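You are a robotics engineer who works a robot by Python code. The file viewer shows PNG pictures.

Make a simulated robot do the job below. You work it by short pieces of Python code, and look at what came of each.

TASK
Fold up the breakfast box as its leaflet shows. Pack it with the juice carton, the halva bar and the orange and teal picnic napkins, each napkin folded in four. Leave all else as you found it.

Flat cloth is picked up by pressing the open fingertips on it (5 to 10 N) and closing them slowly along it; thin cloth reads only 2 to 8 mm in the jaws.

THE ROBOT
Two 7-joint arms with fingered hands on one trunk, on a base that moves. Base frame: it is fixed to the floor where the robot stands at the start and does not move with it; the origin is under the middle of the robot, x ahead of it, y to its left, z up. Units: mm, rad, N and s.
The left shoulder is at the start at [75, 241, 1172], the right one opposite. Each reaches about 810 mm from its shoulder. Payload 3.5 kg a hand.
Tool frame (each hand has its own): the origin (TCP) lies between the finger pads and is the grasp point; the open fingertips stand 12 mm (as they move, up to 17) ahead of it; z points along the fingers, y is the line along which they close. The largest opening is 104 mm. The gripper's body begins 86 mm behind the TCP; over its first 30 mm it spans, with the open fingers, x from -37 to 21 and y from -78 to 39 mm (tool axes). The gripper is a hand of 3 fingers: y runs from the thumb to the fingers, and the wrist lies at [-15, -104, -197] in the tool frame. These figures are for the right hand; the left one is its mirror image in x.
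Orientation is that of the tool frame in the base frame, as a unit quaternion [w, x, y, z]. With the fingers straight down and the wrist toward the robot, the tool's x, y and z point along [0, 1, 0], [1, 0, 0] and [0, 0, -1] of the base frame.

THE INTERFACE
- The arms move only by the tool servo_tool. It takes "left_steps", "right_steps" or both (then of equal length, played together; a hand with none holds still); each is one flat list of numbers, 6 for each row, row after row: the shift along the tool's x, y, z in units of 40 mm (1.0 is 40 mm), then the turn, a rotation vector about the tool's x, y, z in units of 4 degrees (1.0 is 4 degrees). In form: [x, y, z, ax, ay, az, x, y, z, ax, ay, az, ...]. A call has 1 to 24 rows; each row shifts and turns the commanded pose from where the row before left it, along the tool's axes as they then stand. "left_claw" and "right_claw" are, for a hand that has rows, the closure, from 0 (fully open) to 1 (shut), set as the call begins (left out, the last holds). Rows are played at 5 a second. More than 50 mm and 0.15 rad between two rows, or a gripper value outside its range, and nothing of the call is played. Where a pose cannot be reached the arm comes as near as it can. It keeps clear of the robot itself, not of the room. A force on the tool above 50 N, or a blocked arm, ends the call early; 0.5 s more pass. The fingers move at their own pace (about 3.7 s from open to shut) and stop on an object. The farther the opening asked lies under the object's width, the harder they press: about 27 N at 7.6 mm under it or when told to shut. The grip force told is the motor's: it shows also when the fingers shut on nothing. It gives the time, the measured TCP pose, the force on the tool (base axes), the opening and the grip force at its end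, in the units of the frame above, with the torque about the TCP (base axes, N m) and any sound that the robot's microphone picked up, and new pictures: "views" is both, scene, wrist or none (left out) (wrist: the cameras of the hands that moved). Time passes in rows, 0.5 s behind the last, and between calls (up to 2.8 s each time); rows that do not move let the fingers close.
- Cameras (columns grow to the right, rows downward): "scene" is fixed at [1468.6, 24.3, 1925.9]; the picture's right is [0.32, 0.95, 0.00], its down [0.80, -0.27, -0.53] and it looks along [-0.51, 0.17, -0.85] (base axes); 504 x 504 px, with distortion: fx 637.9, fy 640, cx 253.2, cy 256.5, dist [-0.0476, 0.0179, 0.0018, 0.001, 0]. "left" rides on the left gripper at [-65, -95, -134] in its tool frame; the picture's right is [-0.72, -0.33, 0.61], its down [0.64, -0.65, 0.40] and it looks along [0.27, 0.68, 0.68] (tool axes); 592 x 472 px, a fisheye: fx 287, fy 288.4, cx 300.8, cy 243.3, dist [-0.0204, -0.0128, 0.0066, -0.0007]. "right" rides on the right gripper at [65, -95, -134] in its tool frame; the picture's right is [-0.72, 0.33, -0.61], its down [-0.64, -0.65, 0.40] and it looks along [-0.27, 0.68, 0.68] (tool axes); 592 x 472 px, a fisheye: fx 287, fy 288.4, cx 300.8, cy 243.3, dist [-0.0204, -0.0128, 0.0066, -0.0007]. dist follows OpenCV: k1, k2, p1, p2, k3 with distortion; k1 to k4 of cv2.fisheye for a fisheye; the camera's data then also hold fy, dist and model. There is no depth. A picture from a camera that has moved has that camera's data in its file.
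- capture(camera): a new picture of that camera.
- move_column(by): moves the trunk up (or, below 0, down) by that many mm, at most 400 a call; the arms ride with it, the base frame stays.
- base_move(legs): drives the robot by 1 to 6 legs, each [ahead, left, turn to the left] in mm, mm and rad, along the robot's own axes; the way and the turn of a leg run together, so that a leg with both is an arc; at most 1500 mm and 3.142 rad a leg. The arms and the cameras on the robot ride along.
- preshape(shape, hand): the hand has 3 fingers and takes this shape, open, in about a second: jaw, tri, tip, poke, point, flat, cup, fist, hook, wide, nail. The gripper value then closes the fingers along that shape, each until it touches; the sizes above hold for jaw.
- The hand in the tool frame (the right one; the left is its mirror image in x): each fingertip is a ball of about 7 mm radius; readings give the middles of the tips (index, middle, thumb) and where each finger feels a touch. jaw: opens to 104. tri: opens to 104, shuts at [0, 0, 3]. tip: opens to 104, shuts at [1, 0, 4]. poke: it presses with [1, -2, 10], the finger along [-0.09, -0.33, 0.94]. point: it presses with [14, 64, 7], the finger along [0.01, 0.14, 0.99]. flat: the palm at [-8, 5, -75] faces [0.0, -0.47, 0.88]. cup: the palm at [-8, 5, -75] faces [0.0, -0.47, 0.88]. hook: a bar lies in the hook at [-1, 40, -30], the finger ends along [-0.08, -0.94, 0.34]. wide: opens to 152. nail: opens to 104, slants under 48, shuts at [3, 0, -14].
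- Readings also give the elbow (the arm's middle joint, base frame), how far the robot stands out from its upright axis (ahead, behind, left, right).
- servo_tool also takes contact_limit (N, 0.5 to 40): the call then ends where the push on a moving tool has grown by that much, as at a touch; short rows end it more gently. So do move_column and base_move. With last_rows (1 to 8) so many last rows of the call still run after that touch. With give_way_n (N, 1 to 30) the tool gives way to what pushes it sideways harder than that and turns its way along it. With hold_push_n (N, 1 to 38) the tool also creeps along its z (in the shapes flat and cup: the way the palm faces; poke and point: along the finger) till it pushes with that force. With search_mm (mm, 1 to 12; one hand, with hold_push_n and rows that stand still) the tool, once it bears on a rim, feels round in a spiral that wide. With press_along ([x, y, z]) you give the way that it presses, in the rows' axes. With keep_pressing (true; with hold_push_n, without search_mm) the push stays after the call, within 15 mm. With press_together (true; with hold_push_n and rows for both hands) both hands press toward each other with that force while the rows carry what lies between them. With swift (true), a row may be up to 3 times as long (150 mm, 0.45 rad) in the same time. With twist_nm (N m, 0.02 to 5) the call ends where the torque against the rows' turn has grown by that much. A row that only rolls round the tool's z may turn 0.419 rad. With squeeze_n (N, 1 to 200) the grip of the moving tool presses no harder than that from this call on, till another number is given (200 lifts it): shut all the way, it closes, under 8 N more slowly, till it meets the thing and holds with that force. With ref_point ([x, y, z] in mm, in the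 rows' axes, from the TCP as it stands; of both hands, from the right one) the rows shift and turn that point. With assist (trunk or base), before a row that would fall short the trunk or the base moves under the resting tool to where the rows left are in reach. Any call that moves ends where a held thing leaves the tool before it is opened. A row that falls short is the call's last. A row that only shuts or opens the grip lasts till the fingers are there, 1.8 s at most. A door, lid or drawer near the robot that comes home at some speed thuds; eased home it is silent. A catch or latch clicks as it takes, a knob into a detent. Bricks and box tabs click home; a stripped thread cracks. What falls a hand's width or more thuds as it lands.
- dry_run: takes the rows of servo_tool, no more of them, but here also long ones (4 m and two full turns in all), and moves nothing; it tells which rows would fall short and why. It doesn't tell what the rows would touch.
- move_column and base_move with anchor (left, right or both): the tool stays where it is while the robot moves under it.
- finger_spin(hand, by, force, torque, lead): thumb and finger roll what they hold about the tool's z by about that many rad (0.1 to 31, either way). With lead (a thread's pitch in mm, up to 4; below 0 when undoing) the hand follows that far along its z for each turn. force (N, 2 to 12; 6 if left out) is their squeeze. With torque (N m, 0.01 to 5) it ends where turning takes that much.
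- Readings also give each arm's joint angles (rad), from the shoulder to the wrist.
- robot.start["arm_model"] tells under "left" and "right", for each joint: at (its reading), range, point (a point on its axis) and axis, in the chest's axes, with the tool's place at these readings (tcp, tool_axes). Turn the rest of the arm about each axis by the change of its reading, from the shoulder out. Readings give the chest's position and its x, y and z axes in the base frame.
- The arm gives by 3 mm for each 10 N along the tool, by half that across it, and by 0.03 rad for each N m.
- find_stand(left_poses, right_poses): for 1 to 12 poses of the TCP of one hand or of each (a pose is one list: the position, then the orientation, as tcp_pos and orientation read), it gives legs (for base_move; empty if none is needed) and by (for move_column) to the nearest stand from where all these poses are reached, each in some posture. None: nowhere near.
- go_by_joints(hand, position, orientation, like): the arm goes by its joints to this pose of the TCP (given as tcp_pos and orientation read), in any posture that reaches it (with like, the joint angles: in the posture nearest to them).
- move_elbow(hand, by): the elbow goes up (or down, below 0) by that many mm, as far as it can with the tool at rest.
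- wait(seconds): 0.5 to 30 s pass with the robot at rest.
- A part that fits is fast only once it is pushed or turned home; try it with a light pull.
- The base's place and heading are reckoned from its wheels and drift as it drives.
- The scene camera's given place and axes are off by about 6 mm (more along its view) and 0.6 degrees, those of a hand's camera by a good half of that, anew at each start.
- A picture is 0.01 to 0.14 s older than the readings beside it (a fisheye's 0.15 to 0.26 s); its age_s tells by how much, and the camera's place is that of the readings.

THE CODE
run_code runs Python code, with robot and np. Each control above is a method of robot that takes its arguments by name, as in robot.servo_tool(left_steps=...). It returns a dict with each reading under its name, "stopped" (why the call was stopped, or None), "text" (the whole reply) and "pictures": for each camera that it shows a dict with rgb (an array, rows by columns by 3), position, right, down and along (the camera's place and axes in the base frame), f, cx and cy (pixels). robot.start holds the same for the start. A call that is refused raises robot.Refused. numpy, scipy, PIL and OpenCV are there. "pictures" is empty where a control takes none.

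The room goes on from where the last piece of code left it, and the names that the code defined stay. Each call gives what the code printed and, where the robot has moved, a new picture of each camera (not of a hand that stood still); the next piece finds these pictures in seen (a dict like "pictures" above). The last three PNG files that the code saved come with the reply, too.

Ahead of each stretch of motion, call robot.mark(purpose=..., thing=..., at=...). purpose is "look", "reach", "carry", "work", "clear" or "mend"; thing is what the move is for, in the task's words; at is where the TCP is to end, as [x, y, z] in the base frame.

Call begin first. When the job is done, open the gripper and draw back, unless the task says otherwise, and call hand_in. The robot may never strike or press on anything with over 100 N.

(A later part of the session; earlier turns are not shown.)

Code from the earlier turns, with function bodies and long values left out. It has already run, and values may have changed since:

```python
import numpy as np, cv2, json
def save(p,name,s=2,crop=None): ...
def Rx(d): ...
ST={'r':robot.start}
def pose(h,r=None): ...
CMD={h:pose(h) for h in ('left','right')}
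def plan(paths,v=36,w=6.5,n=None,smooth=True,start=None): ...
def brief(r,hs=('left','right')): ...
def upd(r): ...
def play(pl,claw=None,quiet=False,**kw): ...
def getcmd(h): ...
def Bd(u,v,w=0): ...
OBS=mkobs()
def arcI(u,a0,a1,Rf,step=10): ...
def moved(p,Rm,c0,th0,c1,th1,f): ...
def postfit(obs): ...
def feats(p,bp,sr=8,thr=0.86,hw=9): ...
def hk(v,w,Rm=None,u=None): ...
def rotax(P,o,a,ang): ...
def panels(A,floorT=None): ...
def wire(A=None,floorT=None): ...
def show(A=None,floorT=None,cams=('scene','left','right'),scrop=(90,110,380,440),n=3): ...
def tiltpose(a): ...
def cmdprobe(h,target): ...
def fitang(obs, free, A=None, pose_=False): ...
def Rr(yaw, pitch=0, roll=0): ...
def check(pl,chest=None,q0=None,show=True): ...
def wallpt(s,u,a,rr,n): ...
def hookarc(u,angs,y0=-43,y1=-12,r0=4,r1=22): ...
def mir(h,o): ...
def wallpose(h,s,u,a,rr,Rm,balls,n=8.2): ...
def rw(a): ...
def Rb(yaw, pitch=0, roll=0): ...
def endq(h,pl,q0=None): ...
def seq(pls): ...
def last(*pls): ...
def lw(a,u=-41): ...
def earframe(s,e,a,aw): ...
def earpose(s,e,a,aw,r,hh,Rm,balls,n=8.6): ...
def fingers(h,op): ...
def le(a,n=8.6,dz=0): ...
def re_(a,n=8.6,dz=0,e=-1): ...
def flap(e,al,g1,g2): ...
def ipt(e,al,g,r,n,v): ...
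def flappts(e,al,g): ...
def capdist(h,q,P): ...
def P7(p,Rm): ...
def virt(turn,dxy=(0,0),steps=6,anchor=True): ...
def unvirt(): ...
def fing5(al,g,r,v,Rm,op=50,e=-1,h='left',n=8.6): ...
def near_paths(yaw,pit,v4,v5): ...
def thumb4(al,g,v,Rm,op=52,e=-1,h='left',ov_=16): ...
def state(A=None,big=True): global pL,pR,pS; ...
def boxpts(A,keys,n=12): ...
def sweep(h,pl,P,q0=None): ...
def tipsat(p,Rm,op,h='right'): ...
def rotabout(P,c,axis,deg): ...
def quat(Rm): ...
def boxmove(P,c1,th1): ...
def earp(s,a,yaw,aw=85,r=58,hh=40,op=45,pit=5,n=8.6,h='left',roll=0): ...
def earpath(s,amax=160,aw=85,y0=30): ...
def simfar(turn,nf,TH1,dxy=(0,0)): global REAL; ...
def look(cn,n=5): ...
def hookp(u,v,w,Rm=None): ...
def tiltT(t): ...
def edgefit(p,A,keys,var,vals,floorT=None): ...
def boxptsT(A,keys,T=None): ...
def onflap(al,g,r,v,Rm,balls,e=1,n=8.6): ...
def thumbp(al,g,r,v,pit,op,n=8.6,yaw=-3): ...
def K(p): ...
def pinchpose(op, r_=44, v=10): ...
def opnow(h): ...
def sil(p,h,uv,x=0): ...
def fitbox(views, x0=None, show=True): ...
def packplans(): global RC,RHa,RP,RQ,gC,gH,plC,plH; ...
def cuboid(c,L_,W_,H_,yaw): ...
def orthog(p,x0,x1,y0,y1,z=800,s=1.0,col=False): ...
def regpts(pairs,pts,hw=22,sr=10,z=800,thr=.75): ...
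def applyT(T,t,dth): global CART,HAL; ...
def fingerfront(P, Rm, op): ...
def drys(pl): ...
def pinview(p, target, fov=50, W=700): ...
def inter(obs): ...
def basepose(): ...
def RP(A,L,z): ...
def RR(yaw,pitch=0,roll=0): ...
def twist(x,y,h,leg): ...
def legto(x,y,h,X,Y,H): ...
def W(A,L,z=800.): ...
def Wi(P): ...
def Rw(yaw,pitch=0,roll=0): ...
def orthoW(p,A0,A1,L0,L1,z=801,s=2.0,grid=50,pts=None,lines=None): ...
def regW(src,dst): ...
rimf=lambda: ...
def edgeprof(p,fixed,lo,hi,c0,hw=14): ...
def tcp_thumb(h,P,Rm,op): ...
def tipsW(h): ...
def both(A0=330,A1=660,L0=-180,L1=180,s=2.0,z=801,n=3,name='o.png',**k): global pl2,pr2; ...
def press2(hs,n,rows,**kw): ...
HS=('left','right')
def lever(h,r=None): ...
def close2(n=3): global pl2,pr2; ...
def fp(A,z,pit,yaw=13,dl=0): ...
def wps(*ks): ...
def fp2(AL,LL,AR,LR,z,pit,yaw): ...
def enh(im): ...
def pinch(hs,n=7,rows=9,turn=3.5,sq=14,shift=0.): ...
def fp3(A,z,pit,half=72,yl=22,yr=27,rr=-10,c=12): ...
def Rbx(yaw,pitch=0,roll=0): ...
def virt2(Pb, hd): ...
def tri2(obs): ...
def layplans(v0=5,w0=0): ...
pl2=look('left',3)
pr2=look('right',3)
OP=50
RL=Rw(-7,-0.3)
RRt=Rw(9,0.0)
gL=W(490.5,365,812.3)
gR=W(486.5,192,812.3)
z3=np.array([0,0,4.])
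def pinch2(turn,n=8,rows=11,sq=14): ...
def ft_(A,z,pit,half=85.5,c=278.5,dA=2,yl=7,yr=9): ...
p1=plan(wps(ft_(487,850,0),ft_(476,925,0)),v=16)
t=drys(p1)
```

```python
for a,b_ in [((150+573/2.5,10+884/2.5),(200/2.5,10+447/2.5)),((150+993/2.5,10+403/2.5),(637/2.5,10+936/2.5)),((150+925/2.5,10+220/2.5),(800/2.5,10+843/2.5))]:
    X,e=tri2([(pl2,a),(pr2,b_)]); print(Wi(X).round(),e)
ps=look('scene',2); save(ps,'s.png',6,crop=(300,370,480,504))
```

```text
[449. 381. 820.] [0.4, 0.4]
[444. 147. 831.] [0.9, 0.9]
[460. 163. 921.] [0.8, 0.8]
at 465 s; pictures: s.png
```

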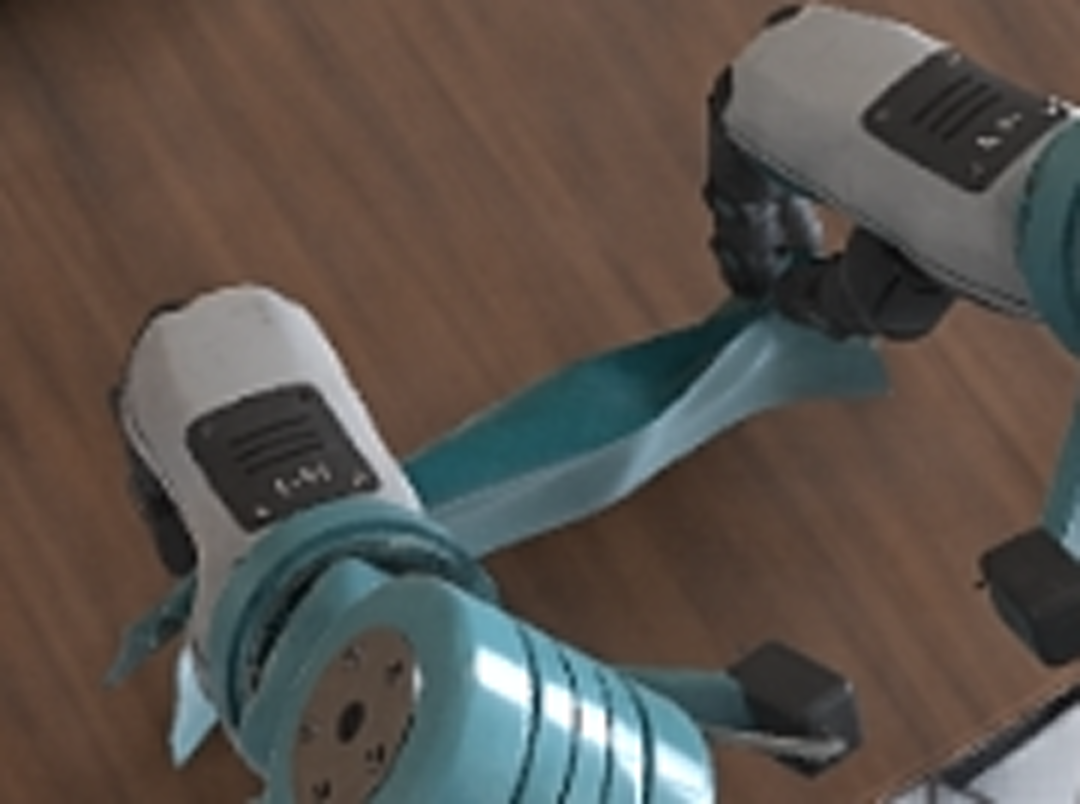

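```python
ps=look('scene',3); save(ps,'s.png',2)
close2(3)
for h in HS: print(h, Wi(pose(h,ST['r'])[0]), ST['r'][h+'_fingertips'], ST['r'][h+'_joint angles'])
```

```text
left [478.05 363.7  924.9 ] [[-5.6, 1.6, 4.5], [11.5, 1.1, 4.1], [-0.5, -11.1, 3.8]] [0.756, 0.325, -0.744, 2.265, 0.278, -1.951, 0.801]
right [473.88 193.28 924.9 ] [[6.4, 1.9, 4.0], [-10.9, 3.3, 4.2], [-0.2, -8.4, 3.3]] [1.239, 0.569, -1.262, 2.253, 0.628, -1.695, 1.281]
at 465 s; pictures: s.png, l.png, r.png
```

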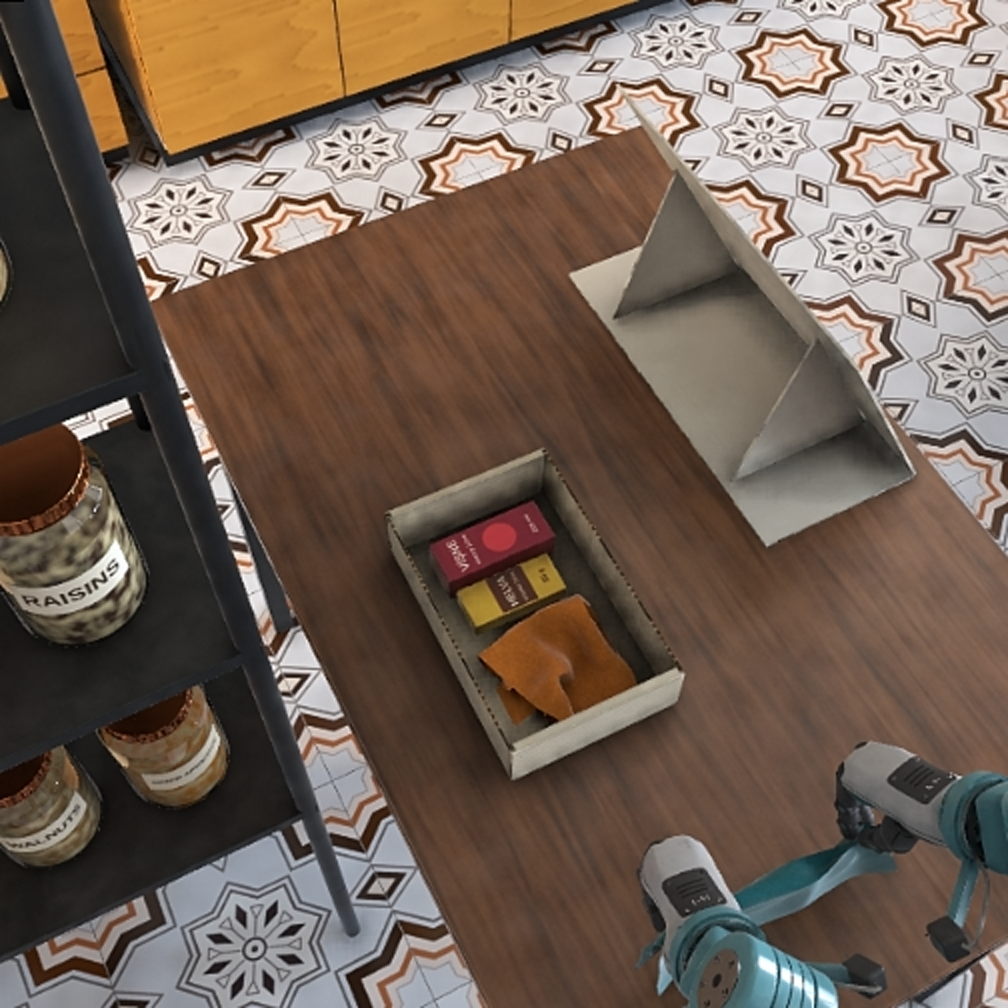

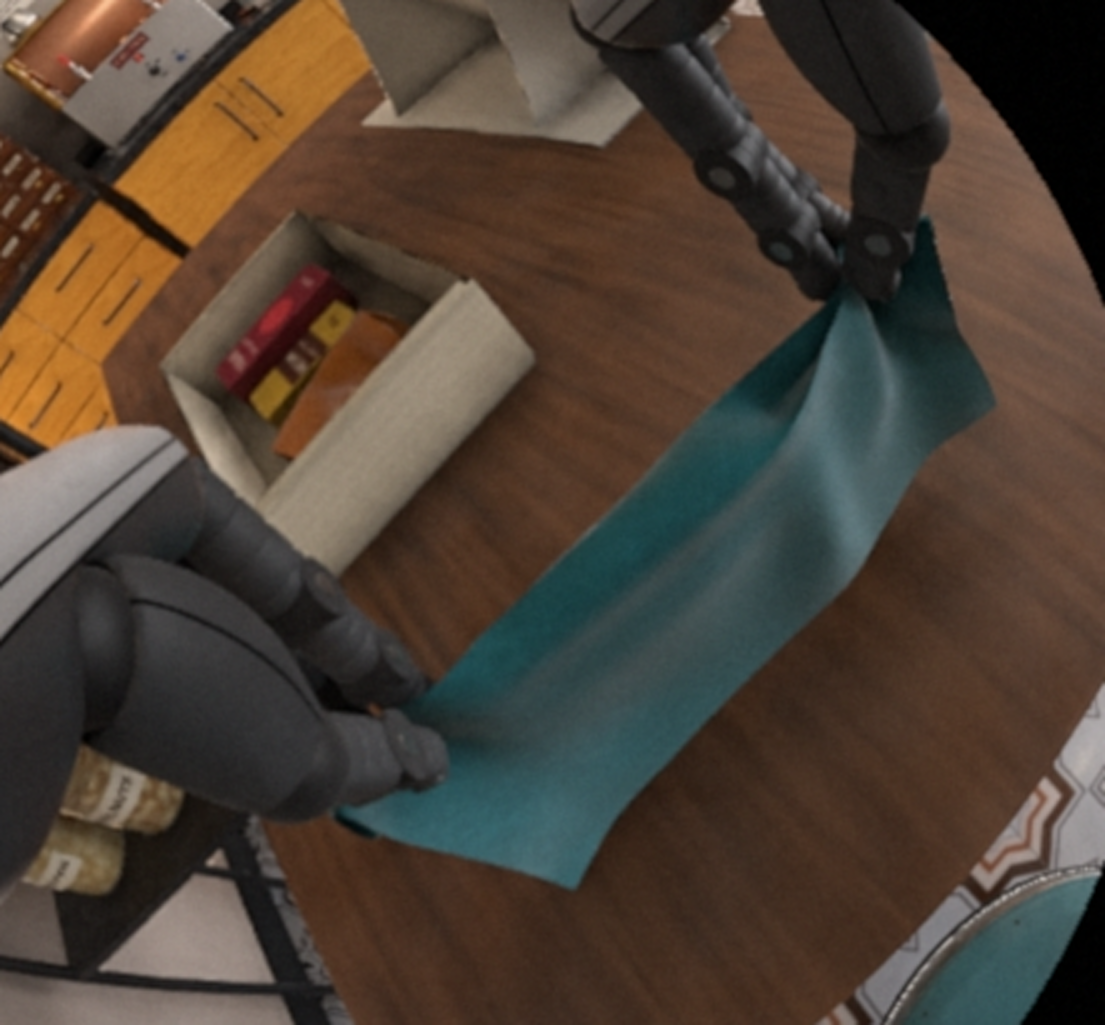

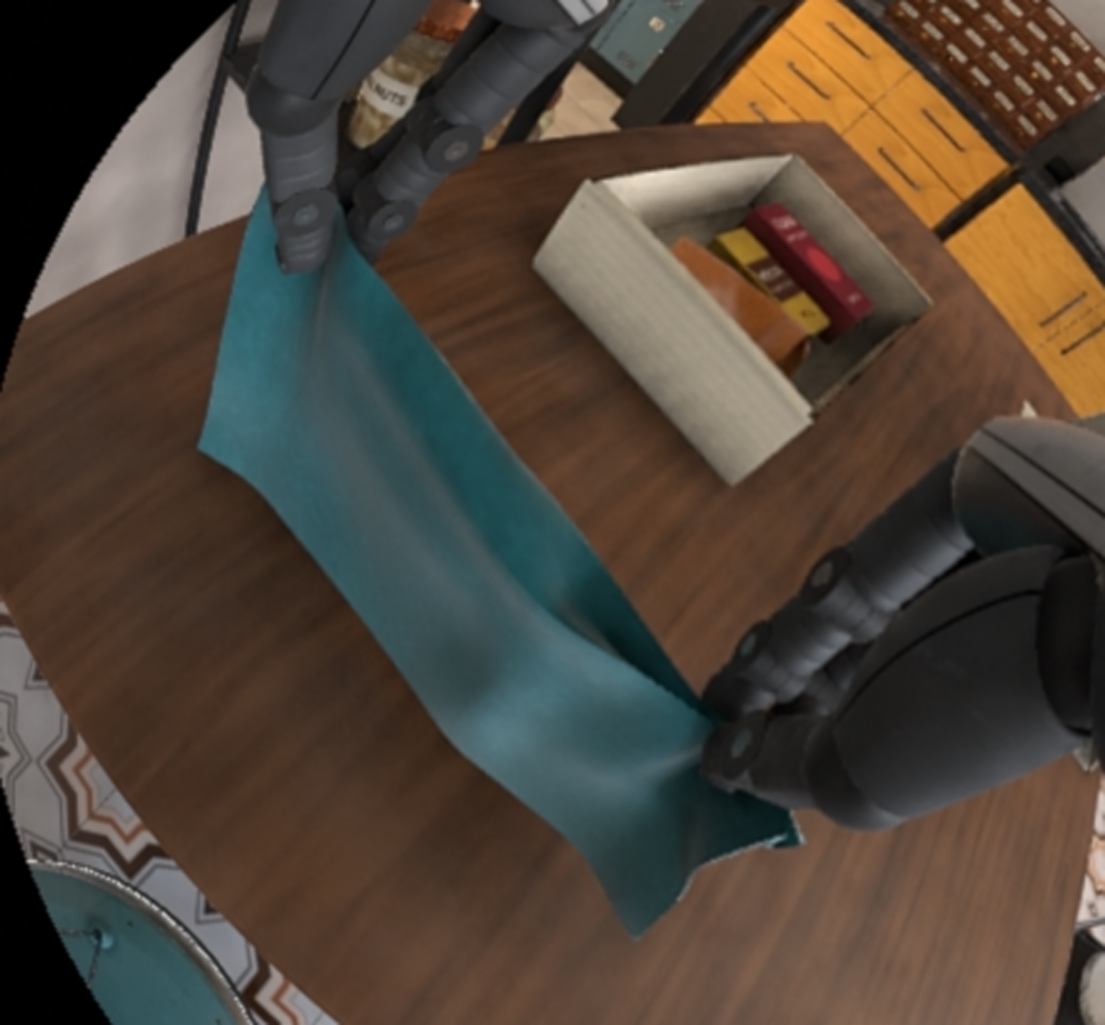

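```python
pl_=plan(wps(ft_(480,903,-1),ft_(503,891,-6),ft_(535,882,-12),ft_(566,859,-16),ft_(583,837,-18),ft_(590,823,-18)),v=12)
seq([pl_]); print(seq.good, len(pl_['left'])); print(drys(pl_)['text'][:600])
print(list(OBS.keys()))
```

```text
left n 16 err 0.0 {'stand': (352, 'fing', 15), 'shelf': (276, 'hand', 15), 'table': (83, 'up', 2)} el [1443.35   67.5   975.92] q [0.94, 0.17, -0.71, 1.38, 0.44, -1.61, 0.54] margin 0.07
right n 16 err 0.0 {'stand': (221, 'wr', 15), 'shelf': (410, 'hand', 15), 'table': (142, 'wr', 15)} el [1312.59  638.85 1047.16] q [1.25, 0.33, -1.28, 1.36, 0.87, -1.37, 0.82] margin 0.26
 arms apart (8, 'cam', 'cam', 13)
True 16
every row is in reach
left fingertips at the last pose, as now bent (base frame): [[1161.0, 209.0, 818.0], [1164.0, 192.0, 819.0], [1173.0, 204.0, 822.0]]
right fingertips at the last pose, as now bent (base frame): [[1138.0, 367.0, 818.0], [1132.0, 383.0, 818.0], [1146.0, 376.0, 823.0]]
['stand', 'shelf']
at 465 s; pictures: scene
```

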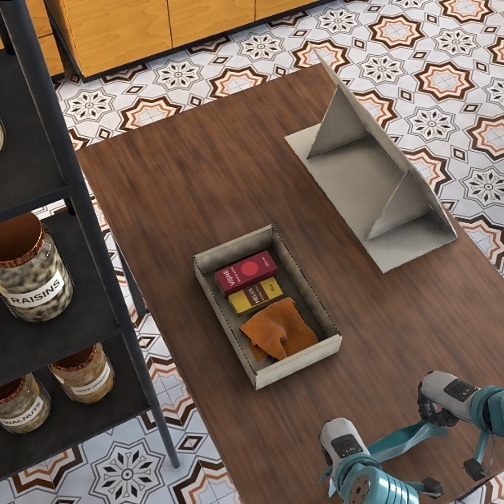

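```python
robot.mark(purpose='work',thing='teal napkin',at=[float(x) for x in pl_['left'][-1][0]])
r=play(pl_)
close2(3); ps=look('scene',3); save(ps,'s.png',4,crop=(230,300,504,504))
for h in HS: print(h, Wi(pose(h,ST['r'])[0]), ST['r'][h+'_fingertips'])
```

```text
t=468.3 stopped=None
 left p=[1161.4  203.2  822.2] err=[-0.32  0.03 -0.8 ]/0.1deg F=[-0.2, 1.5, 0.1] w=0.0 g=13.8 el=[1440.0, 58.0, 982.0]
 right p=[1137.5  371.8  823.4] err=[ 0.55 -0.61  0.4 ]/0.0deg F=[0.1, -0.6, 0.6] w=0.0 g=14.1 el=[1313.0, 639.0, 1046.0]
  * left joints allow a turn about the tool's z of: [1.396, -1.396]
  * right joints allow a turn about the tool's z of: [1.396, -1.222]
left [592.31 363.92 822.2 ] [[-5.6, 1.6, 4.5], [11.5, 1.1, 4.1], [-0.5, -11.1, 3.8]]
right [587.56 193.7  823.4 ] [[7.5, 3.0, 4.0], [-10.9, 3.3, 4.2], [-0.2, -8.4, 3.3]]
at 468 s; pictures: scene, right, left, l.png, r.png, s.png
```

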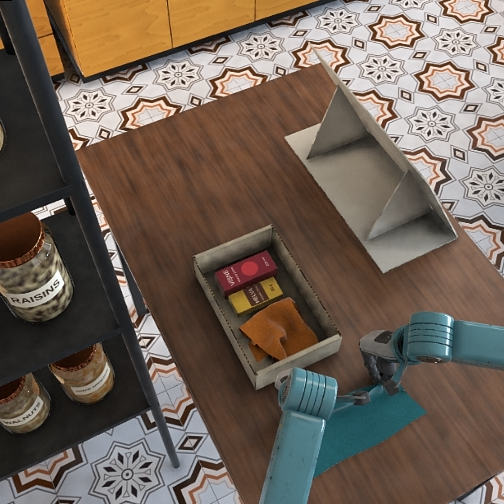

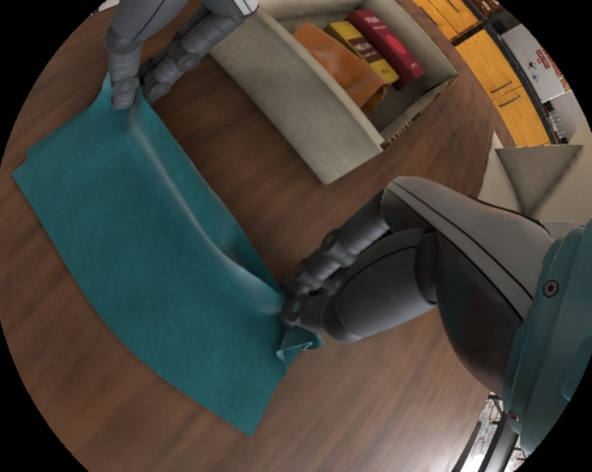

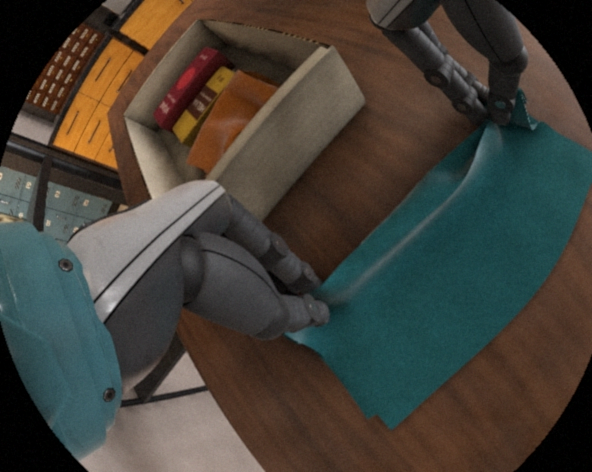

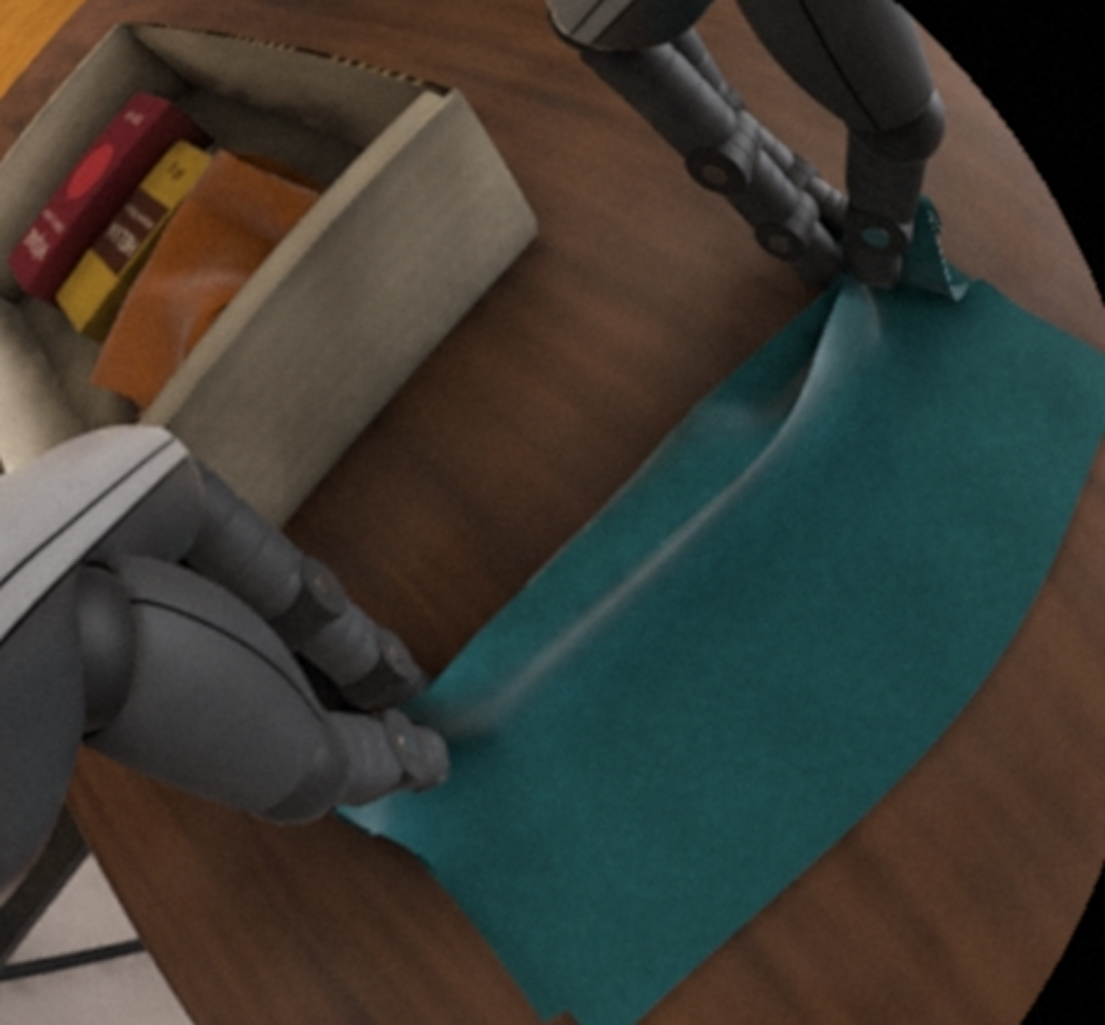

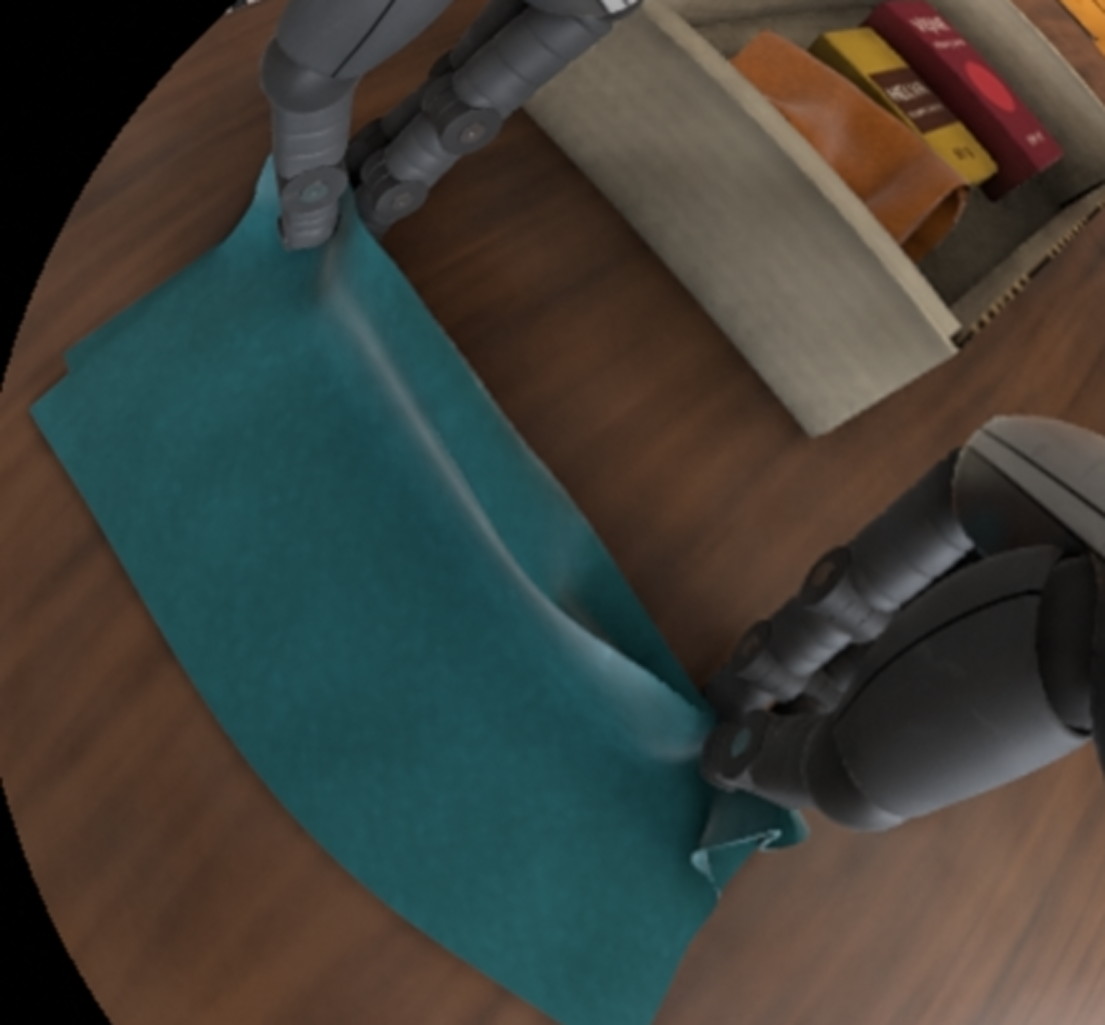

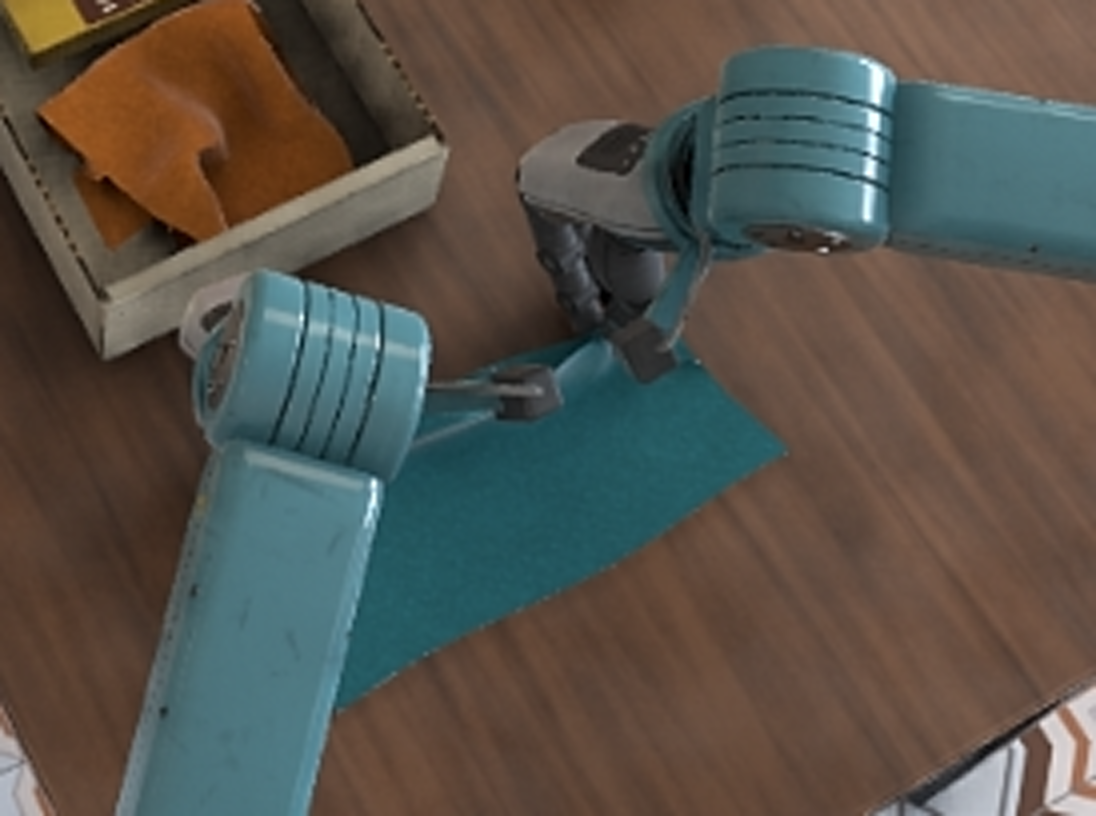

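```python
both(440,690,120,430,s=2.2,n=3)
pr_=plan(wps(ft_(597,823,-12),ft_(605,827,-3),ft_(609,838,5)),n=8)
seq([pr_]); print(seq.good); print(drys(pr_)['text'][:600])
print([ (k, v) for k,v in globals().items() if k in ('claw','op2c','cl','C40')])
import re
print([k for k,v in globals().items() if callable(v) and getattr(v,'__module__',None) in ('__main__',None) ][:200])
```

```text
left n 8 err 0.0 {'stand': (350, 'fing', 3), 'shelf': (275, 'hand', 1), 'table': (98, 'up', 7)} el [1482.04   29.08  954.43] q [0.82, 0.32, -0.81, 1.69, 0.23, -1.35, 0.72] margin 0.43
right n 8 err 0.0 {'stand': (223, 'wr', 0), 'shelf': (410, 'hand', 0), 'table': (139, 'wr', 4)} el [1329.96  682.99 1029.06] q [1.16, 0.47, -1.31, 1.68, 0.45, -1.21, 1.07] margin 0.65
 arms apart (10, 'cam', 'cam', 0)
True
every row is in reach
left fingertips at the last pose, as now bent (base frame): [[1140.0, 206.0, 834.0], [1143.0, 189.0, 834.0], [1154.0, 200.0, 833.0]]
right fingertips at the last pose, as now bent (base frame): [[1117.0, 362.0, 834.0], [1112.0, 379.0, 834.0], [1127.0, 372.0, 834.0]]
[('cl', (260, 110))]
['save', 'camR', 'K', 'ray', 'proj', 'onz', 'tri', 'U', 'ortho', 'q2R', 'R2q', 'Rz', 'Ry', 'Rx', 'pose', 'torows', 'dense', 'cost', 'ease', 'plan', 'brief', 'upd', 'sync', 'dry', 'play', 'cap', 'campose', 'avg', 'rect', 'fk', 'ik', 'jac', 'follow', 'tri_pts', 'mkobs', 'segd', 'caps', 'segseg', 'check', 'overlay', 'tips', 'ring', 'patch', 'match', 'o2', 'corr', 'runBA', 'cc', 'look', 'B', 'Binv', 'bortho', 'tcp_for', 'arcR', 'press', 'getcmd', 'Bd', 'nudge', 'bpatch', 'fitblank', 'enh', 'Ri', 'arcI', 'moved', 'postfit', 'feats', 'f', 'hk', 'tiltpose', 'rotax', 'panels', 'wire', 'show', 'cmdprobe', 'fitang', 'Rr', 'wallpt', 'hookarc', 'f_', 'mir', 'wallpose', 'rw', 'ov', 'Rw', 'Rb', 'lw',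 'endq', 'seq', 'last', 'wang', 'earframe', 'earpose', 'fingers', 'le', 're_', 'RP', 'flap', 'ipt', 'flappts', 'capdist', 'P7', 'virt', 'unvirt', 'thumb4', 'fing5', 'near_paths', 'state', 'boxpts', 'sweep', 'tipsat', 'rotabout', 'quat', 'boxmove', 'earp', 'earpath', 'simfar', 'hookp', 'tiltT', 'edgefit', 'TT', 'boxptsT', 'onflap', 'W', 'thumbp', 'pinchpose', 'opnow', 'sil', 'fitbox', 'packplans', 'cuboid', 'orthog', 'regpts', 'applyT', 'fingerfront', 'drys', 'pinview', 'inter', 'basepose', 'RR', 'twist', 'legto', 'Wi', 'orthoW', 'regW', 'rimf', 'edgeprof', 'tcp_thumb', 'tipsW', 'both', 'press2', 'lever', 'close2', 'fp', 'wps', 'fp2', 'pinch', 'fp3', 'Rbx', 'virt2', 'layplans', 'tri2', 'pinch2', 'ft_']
at 468 s; pictures: scene, o.png
```

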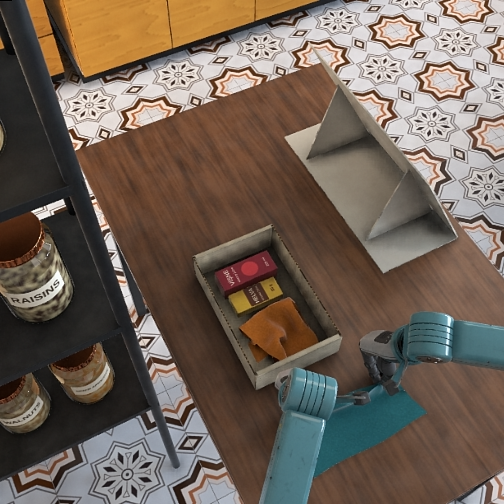

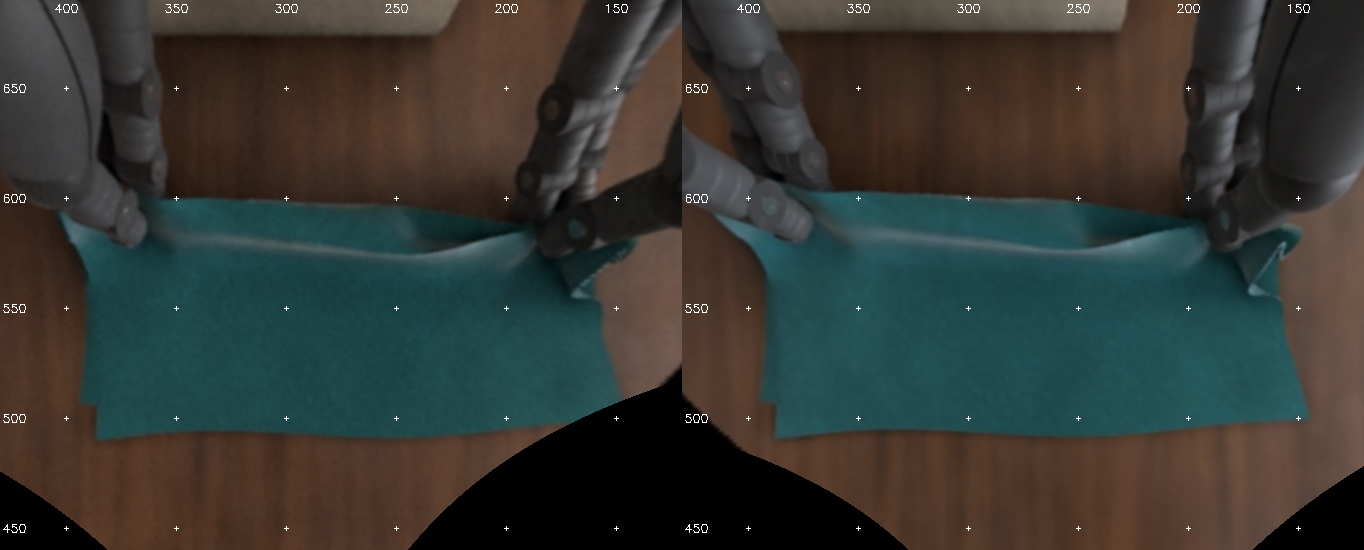

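```python
robot.mark(purpose='clear',thing='teal napkin',at=[float(x) for x in pr_['left'][-1][0]])
r=play(pr_,claw={'left':1-40/104,'right':1-40/104})
close2(3)
both(440,690,120,430,s=2.2,n=3)
```

```text
t=470.4 stopped=None
 left p=[1143.6  199.7  837.2] err=[ 0.61 -0.28 -0.8 ]/0.3deg F=[-0.8, 0.1, -0.5] w=40.0 g=0.1 el=[1483.0, 29.0, 952.0]
 right p=[1118.6  368.9  838.4] err=[ 0.38 -0.32  0.4 ]/0.2deg F=[-0.5, 0.7, -1.0] w=40.0 g=0.0 el=[1328.0, 683.0, 1030.0]
  * left joints allow a turn about the tool's z of: [2.094, -1.92]
  * right joints allow a turn about the tool's z of: [1.92, -2.094]
at 470 s; pictures: scene, right, left, l.png, r.png, o.png
```

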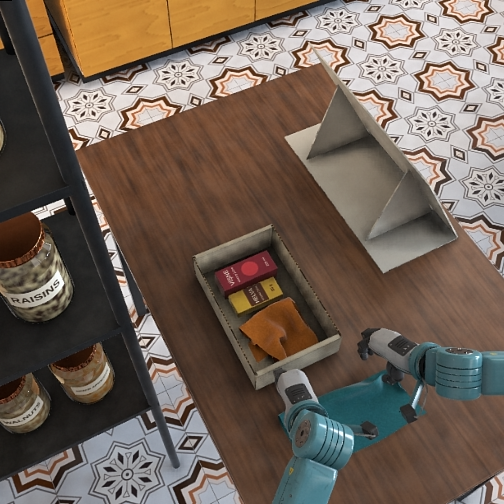

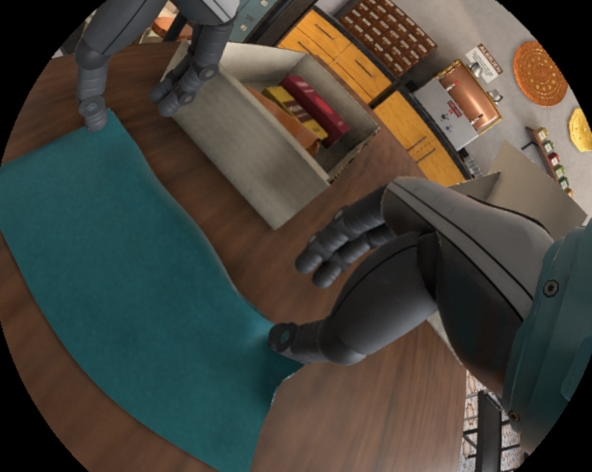

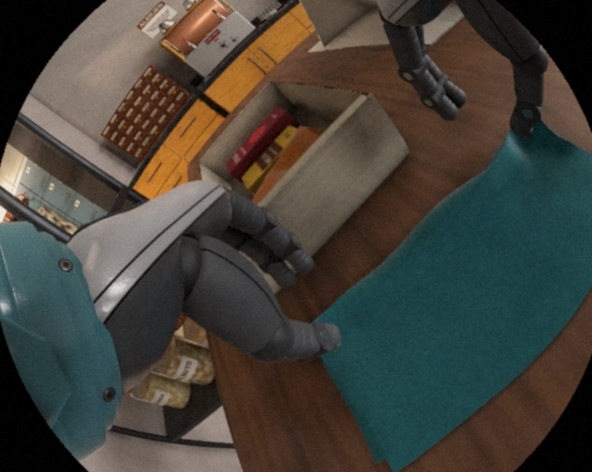

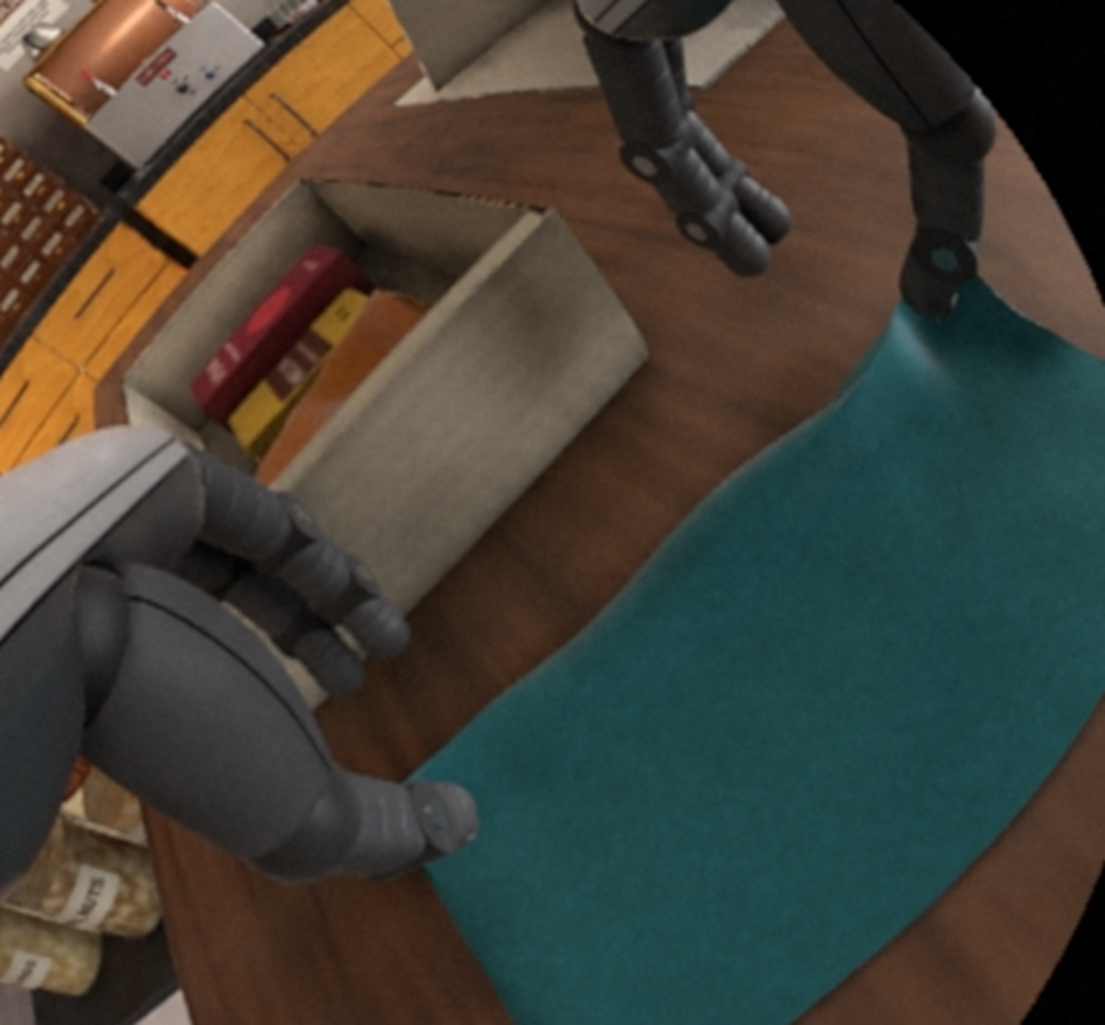

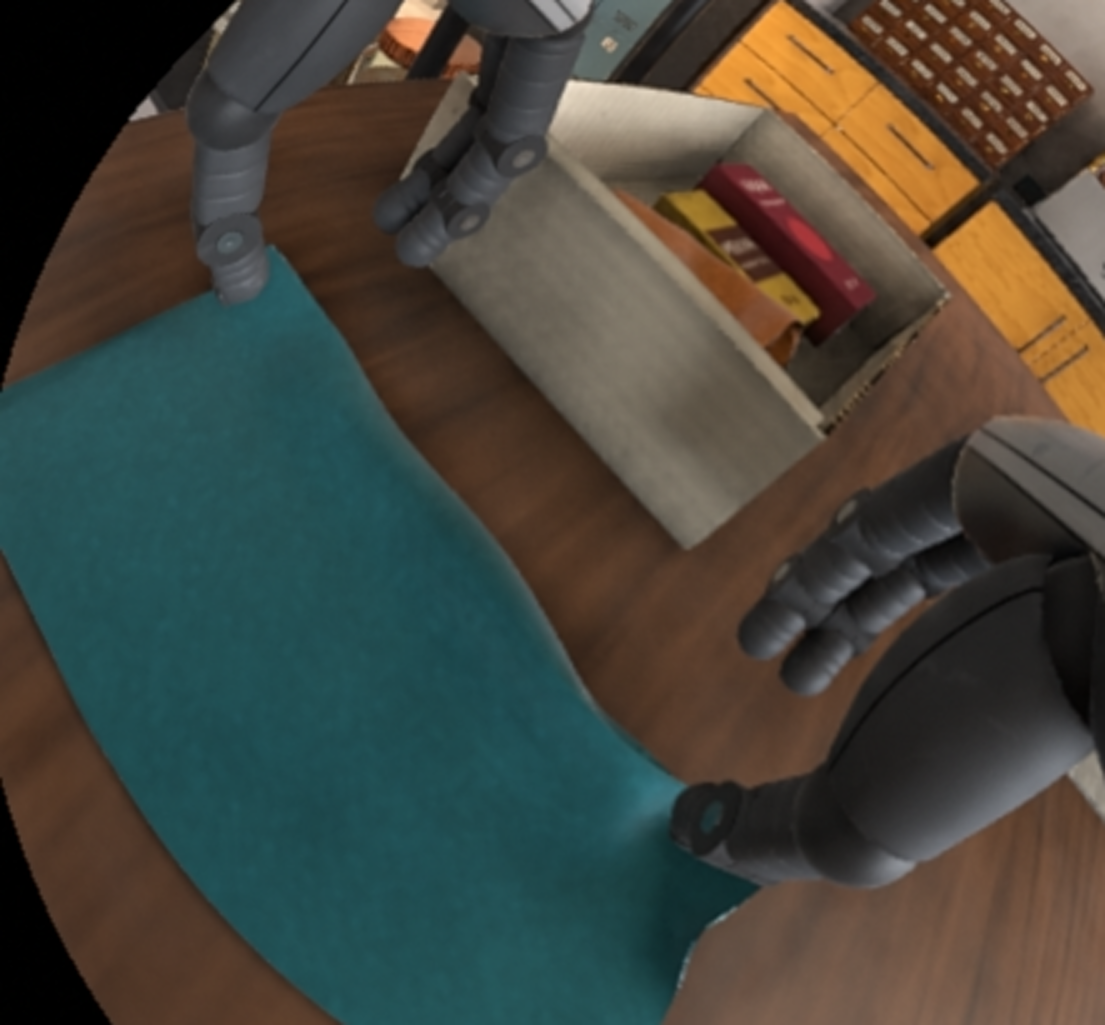

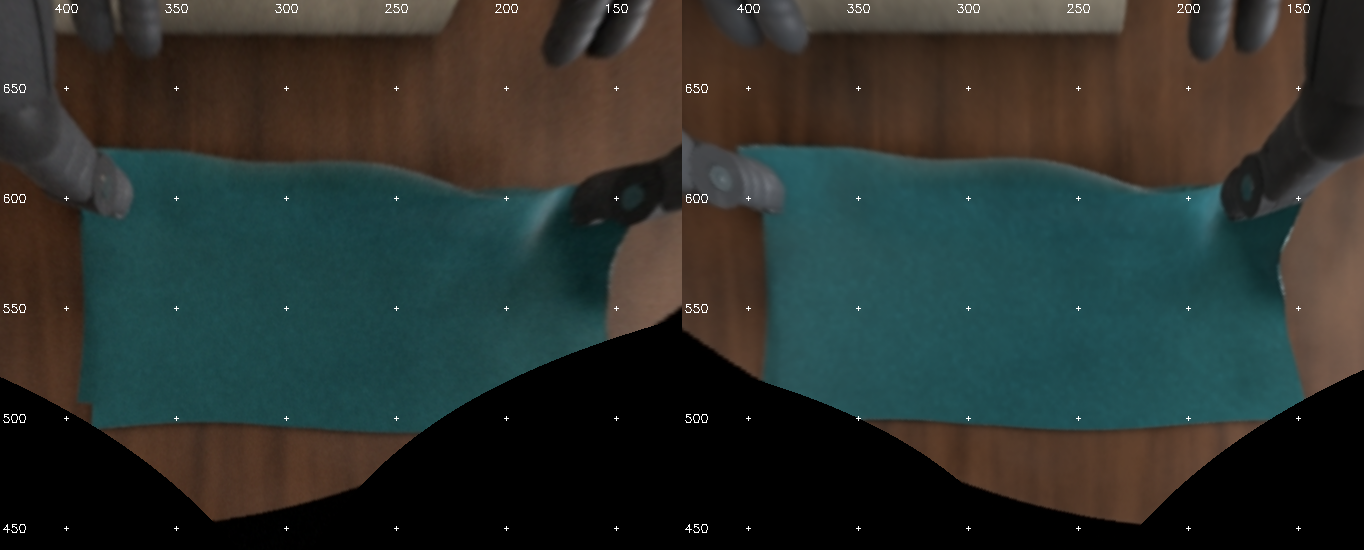

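```python
pl2=look('left',6); pr2=look('right',6); ps=look('scene',6)
save(pl2,'l.png',7,crop=(465,70,592,200)); save(pr2,'r.png',6,crop=(200,270,370,450)); save(ps,'s.png',9,crop=(340,325,450,435))
print(tipsW('right'), ST['r']['right_fingertips']); print(ST['r']['text'][-900:])
```

```text
[[632.6 202.3 836.5]
 [635.4 186.2 837. ]
 [579.3 189.2 833.4]] [[4.8, 26.7, 4.2], [-11.5, 27.1, 3.7], [0.1, -28.0, 2.6]]
 angles: [0.812, 0.326, -0.805, 1.696, 0.227, -1.354, 0.716]
left_elbow: [1483.0, 29.0, 952.0]
right_tcp_pos: [1118.6, 368.9, 838.4]
right_orientation: [0.035, 0.811, -0.584, -0.025]
right_wrist_force: [-0.5, 0.7, -1.0]
right_wrist_torque: [-0.12, -0.01, 0.07]
right_width: 40.0
right_grasp_force: 0.0
right_shape: jaw
right_fingertips: [[4.8, 26.7, 4.2], [-11.5, 27.1, 3.7], [0.1, -28.0, 2.6]]
right_joint angles: [1.173, 0.473, -1.318, 1.681, 0.454, -1.213, 1.082]
right_elbow: [1328.0, 683.0, 1030.0]
left joints allow a turn about the tool's z of: [2.094, -1.92]
right joints allow a turn about the tool's z of: [1.92, -2.094]
trunk travel left (down, up): [-270.0, 484.0]
robot x, y, heading: [1700.2, 382.4, -2.982]
stands out: [640.0, 240.0, 390.0, 420.0]
chest position: [1643.9, 376.1, 1174.8]
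chest axes: [[-0.9756, -0.1567, -0.1537], [0.1586, -0.9873, -0.0001], [-0.1518, -0.0244, 0.9881]]
at 470 s; pictures: l.png, r.png, s.png
```

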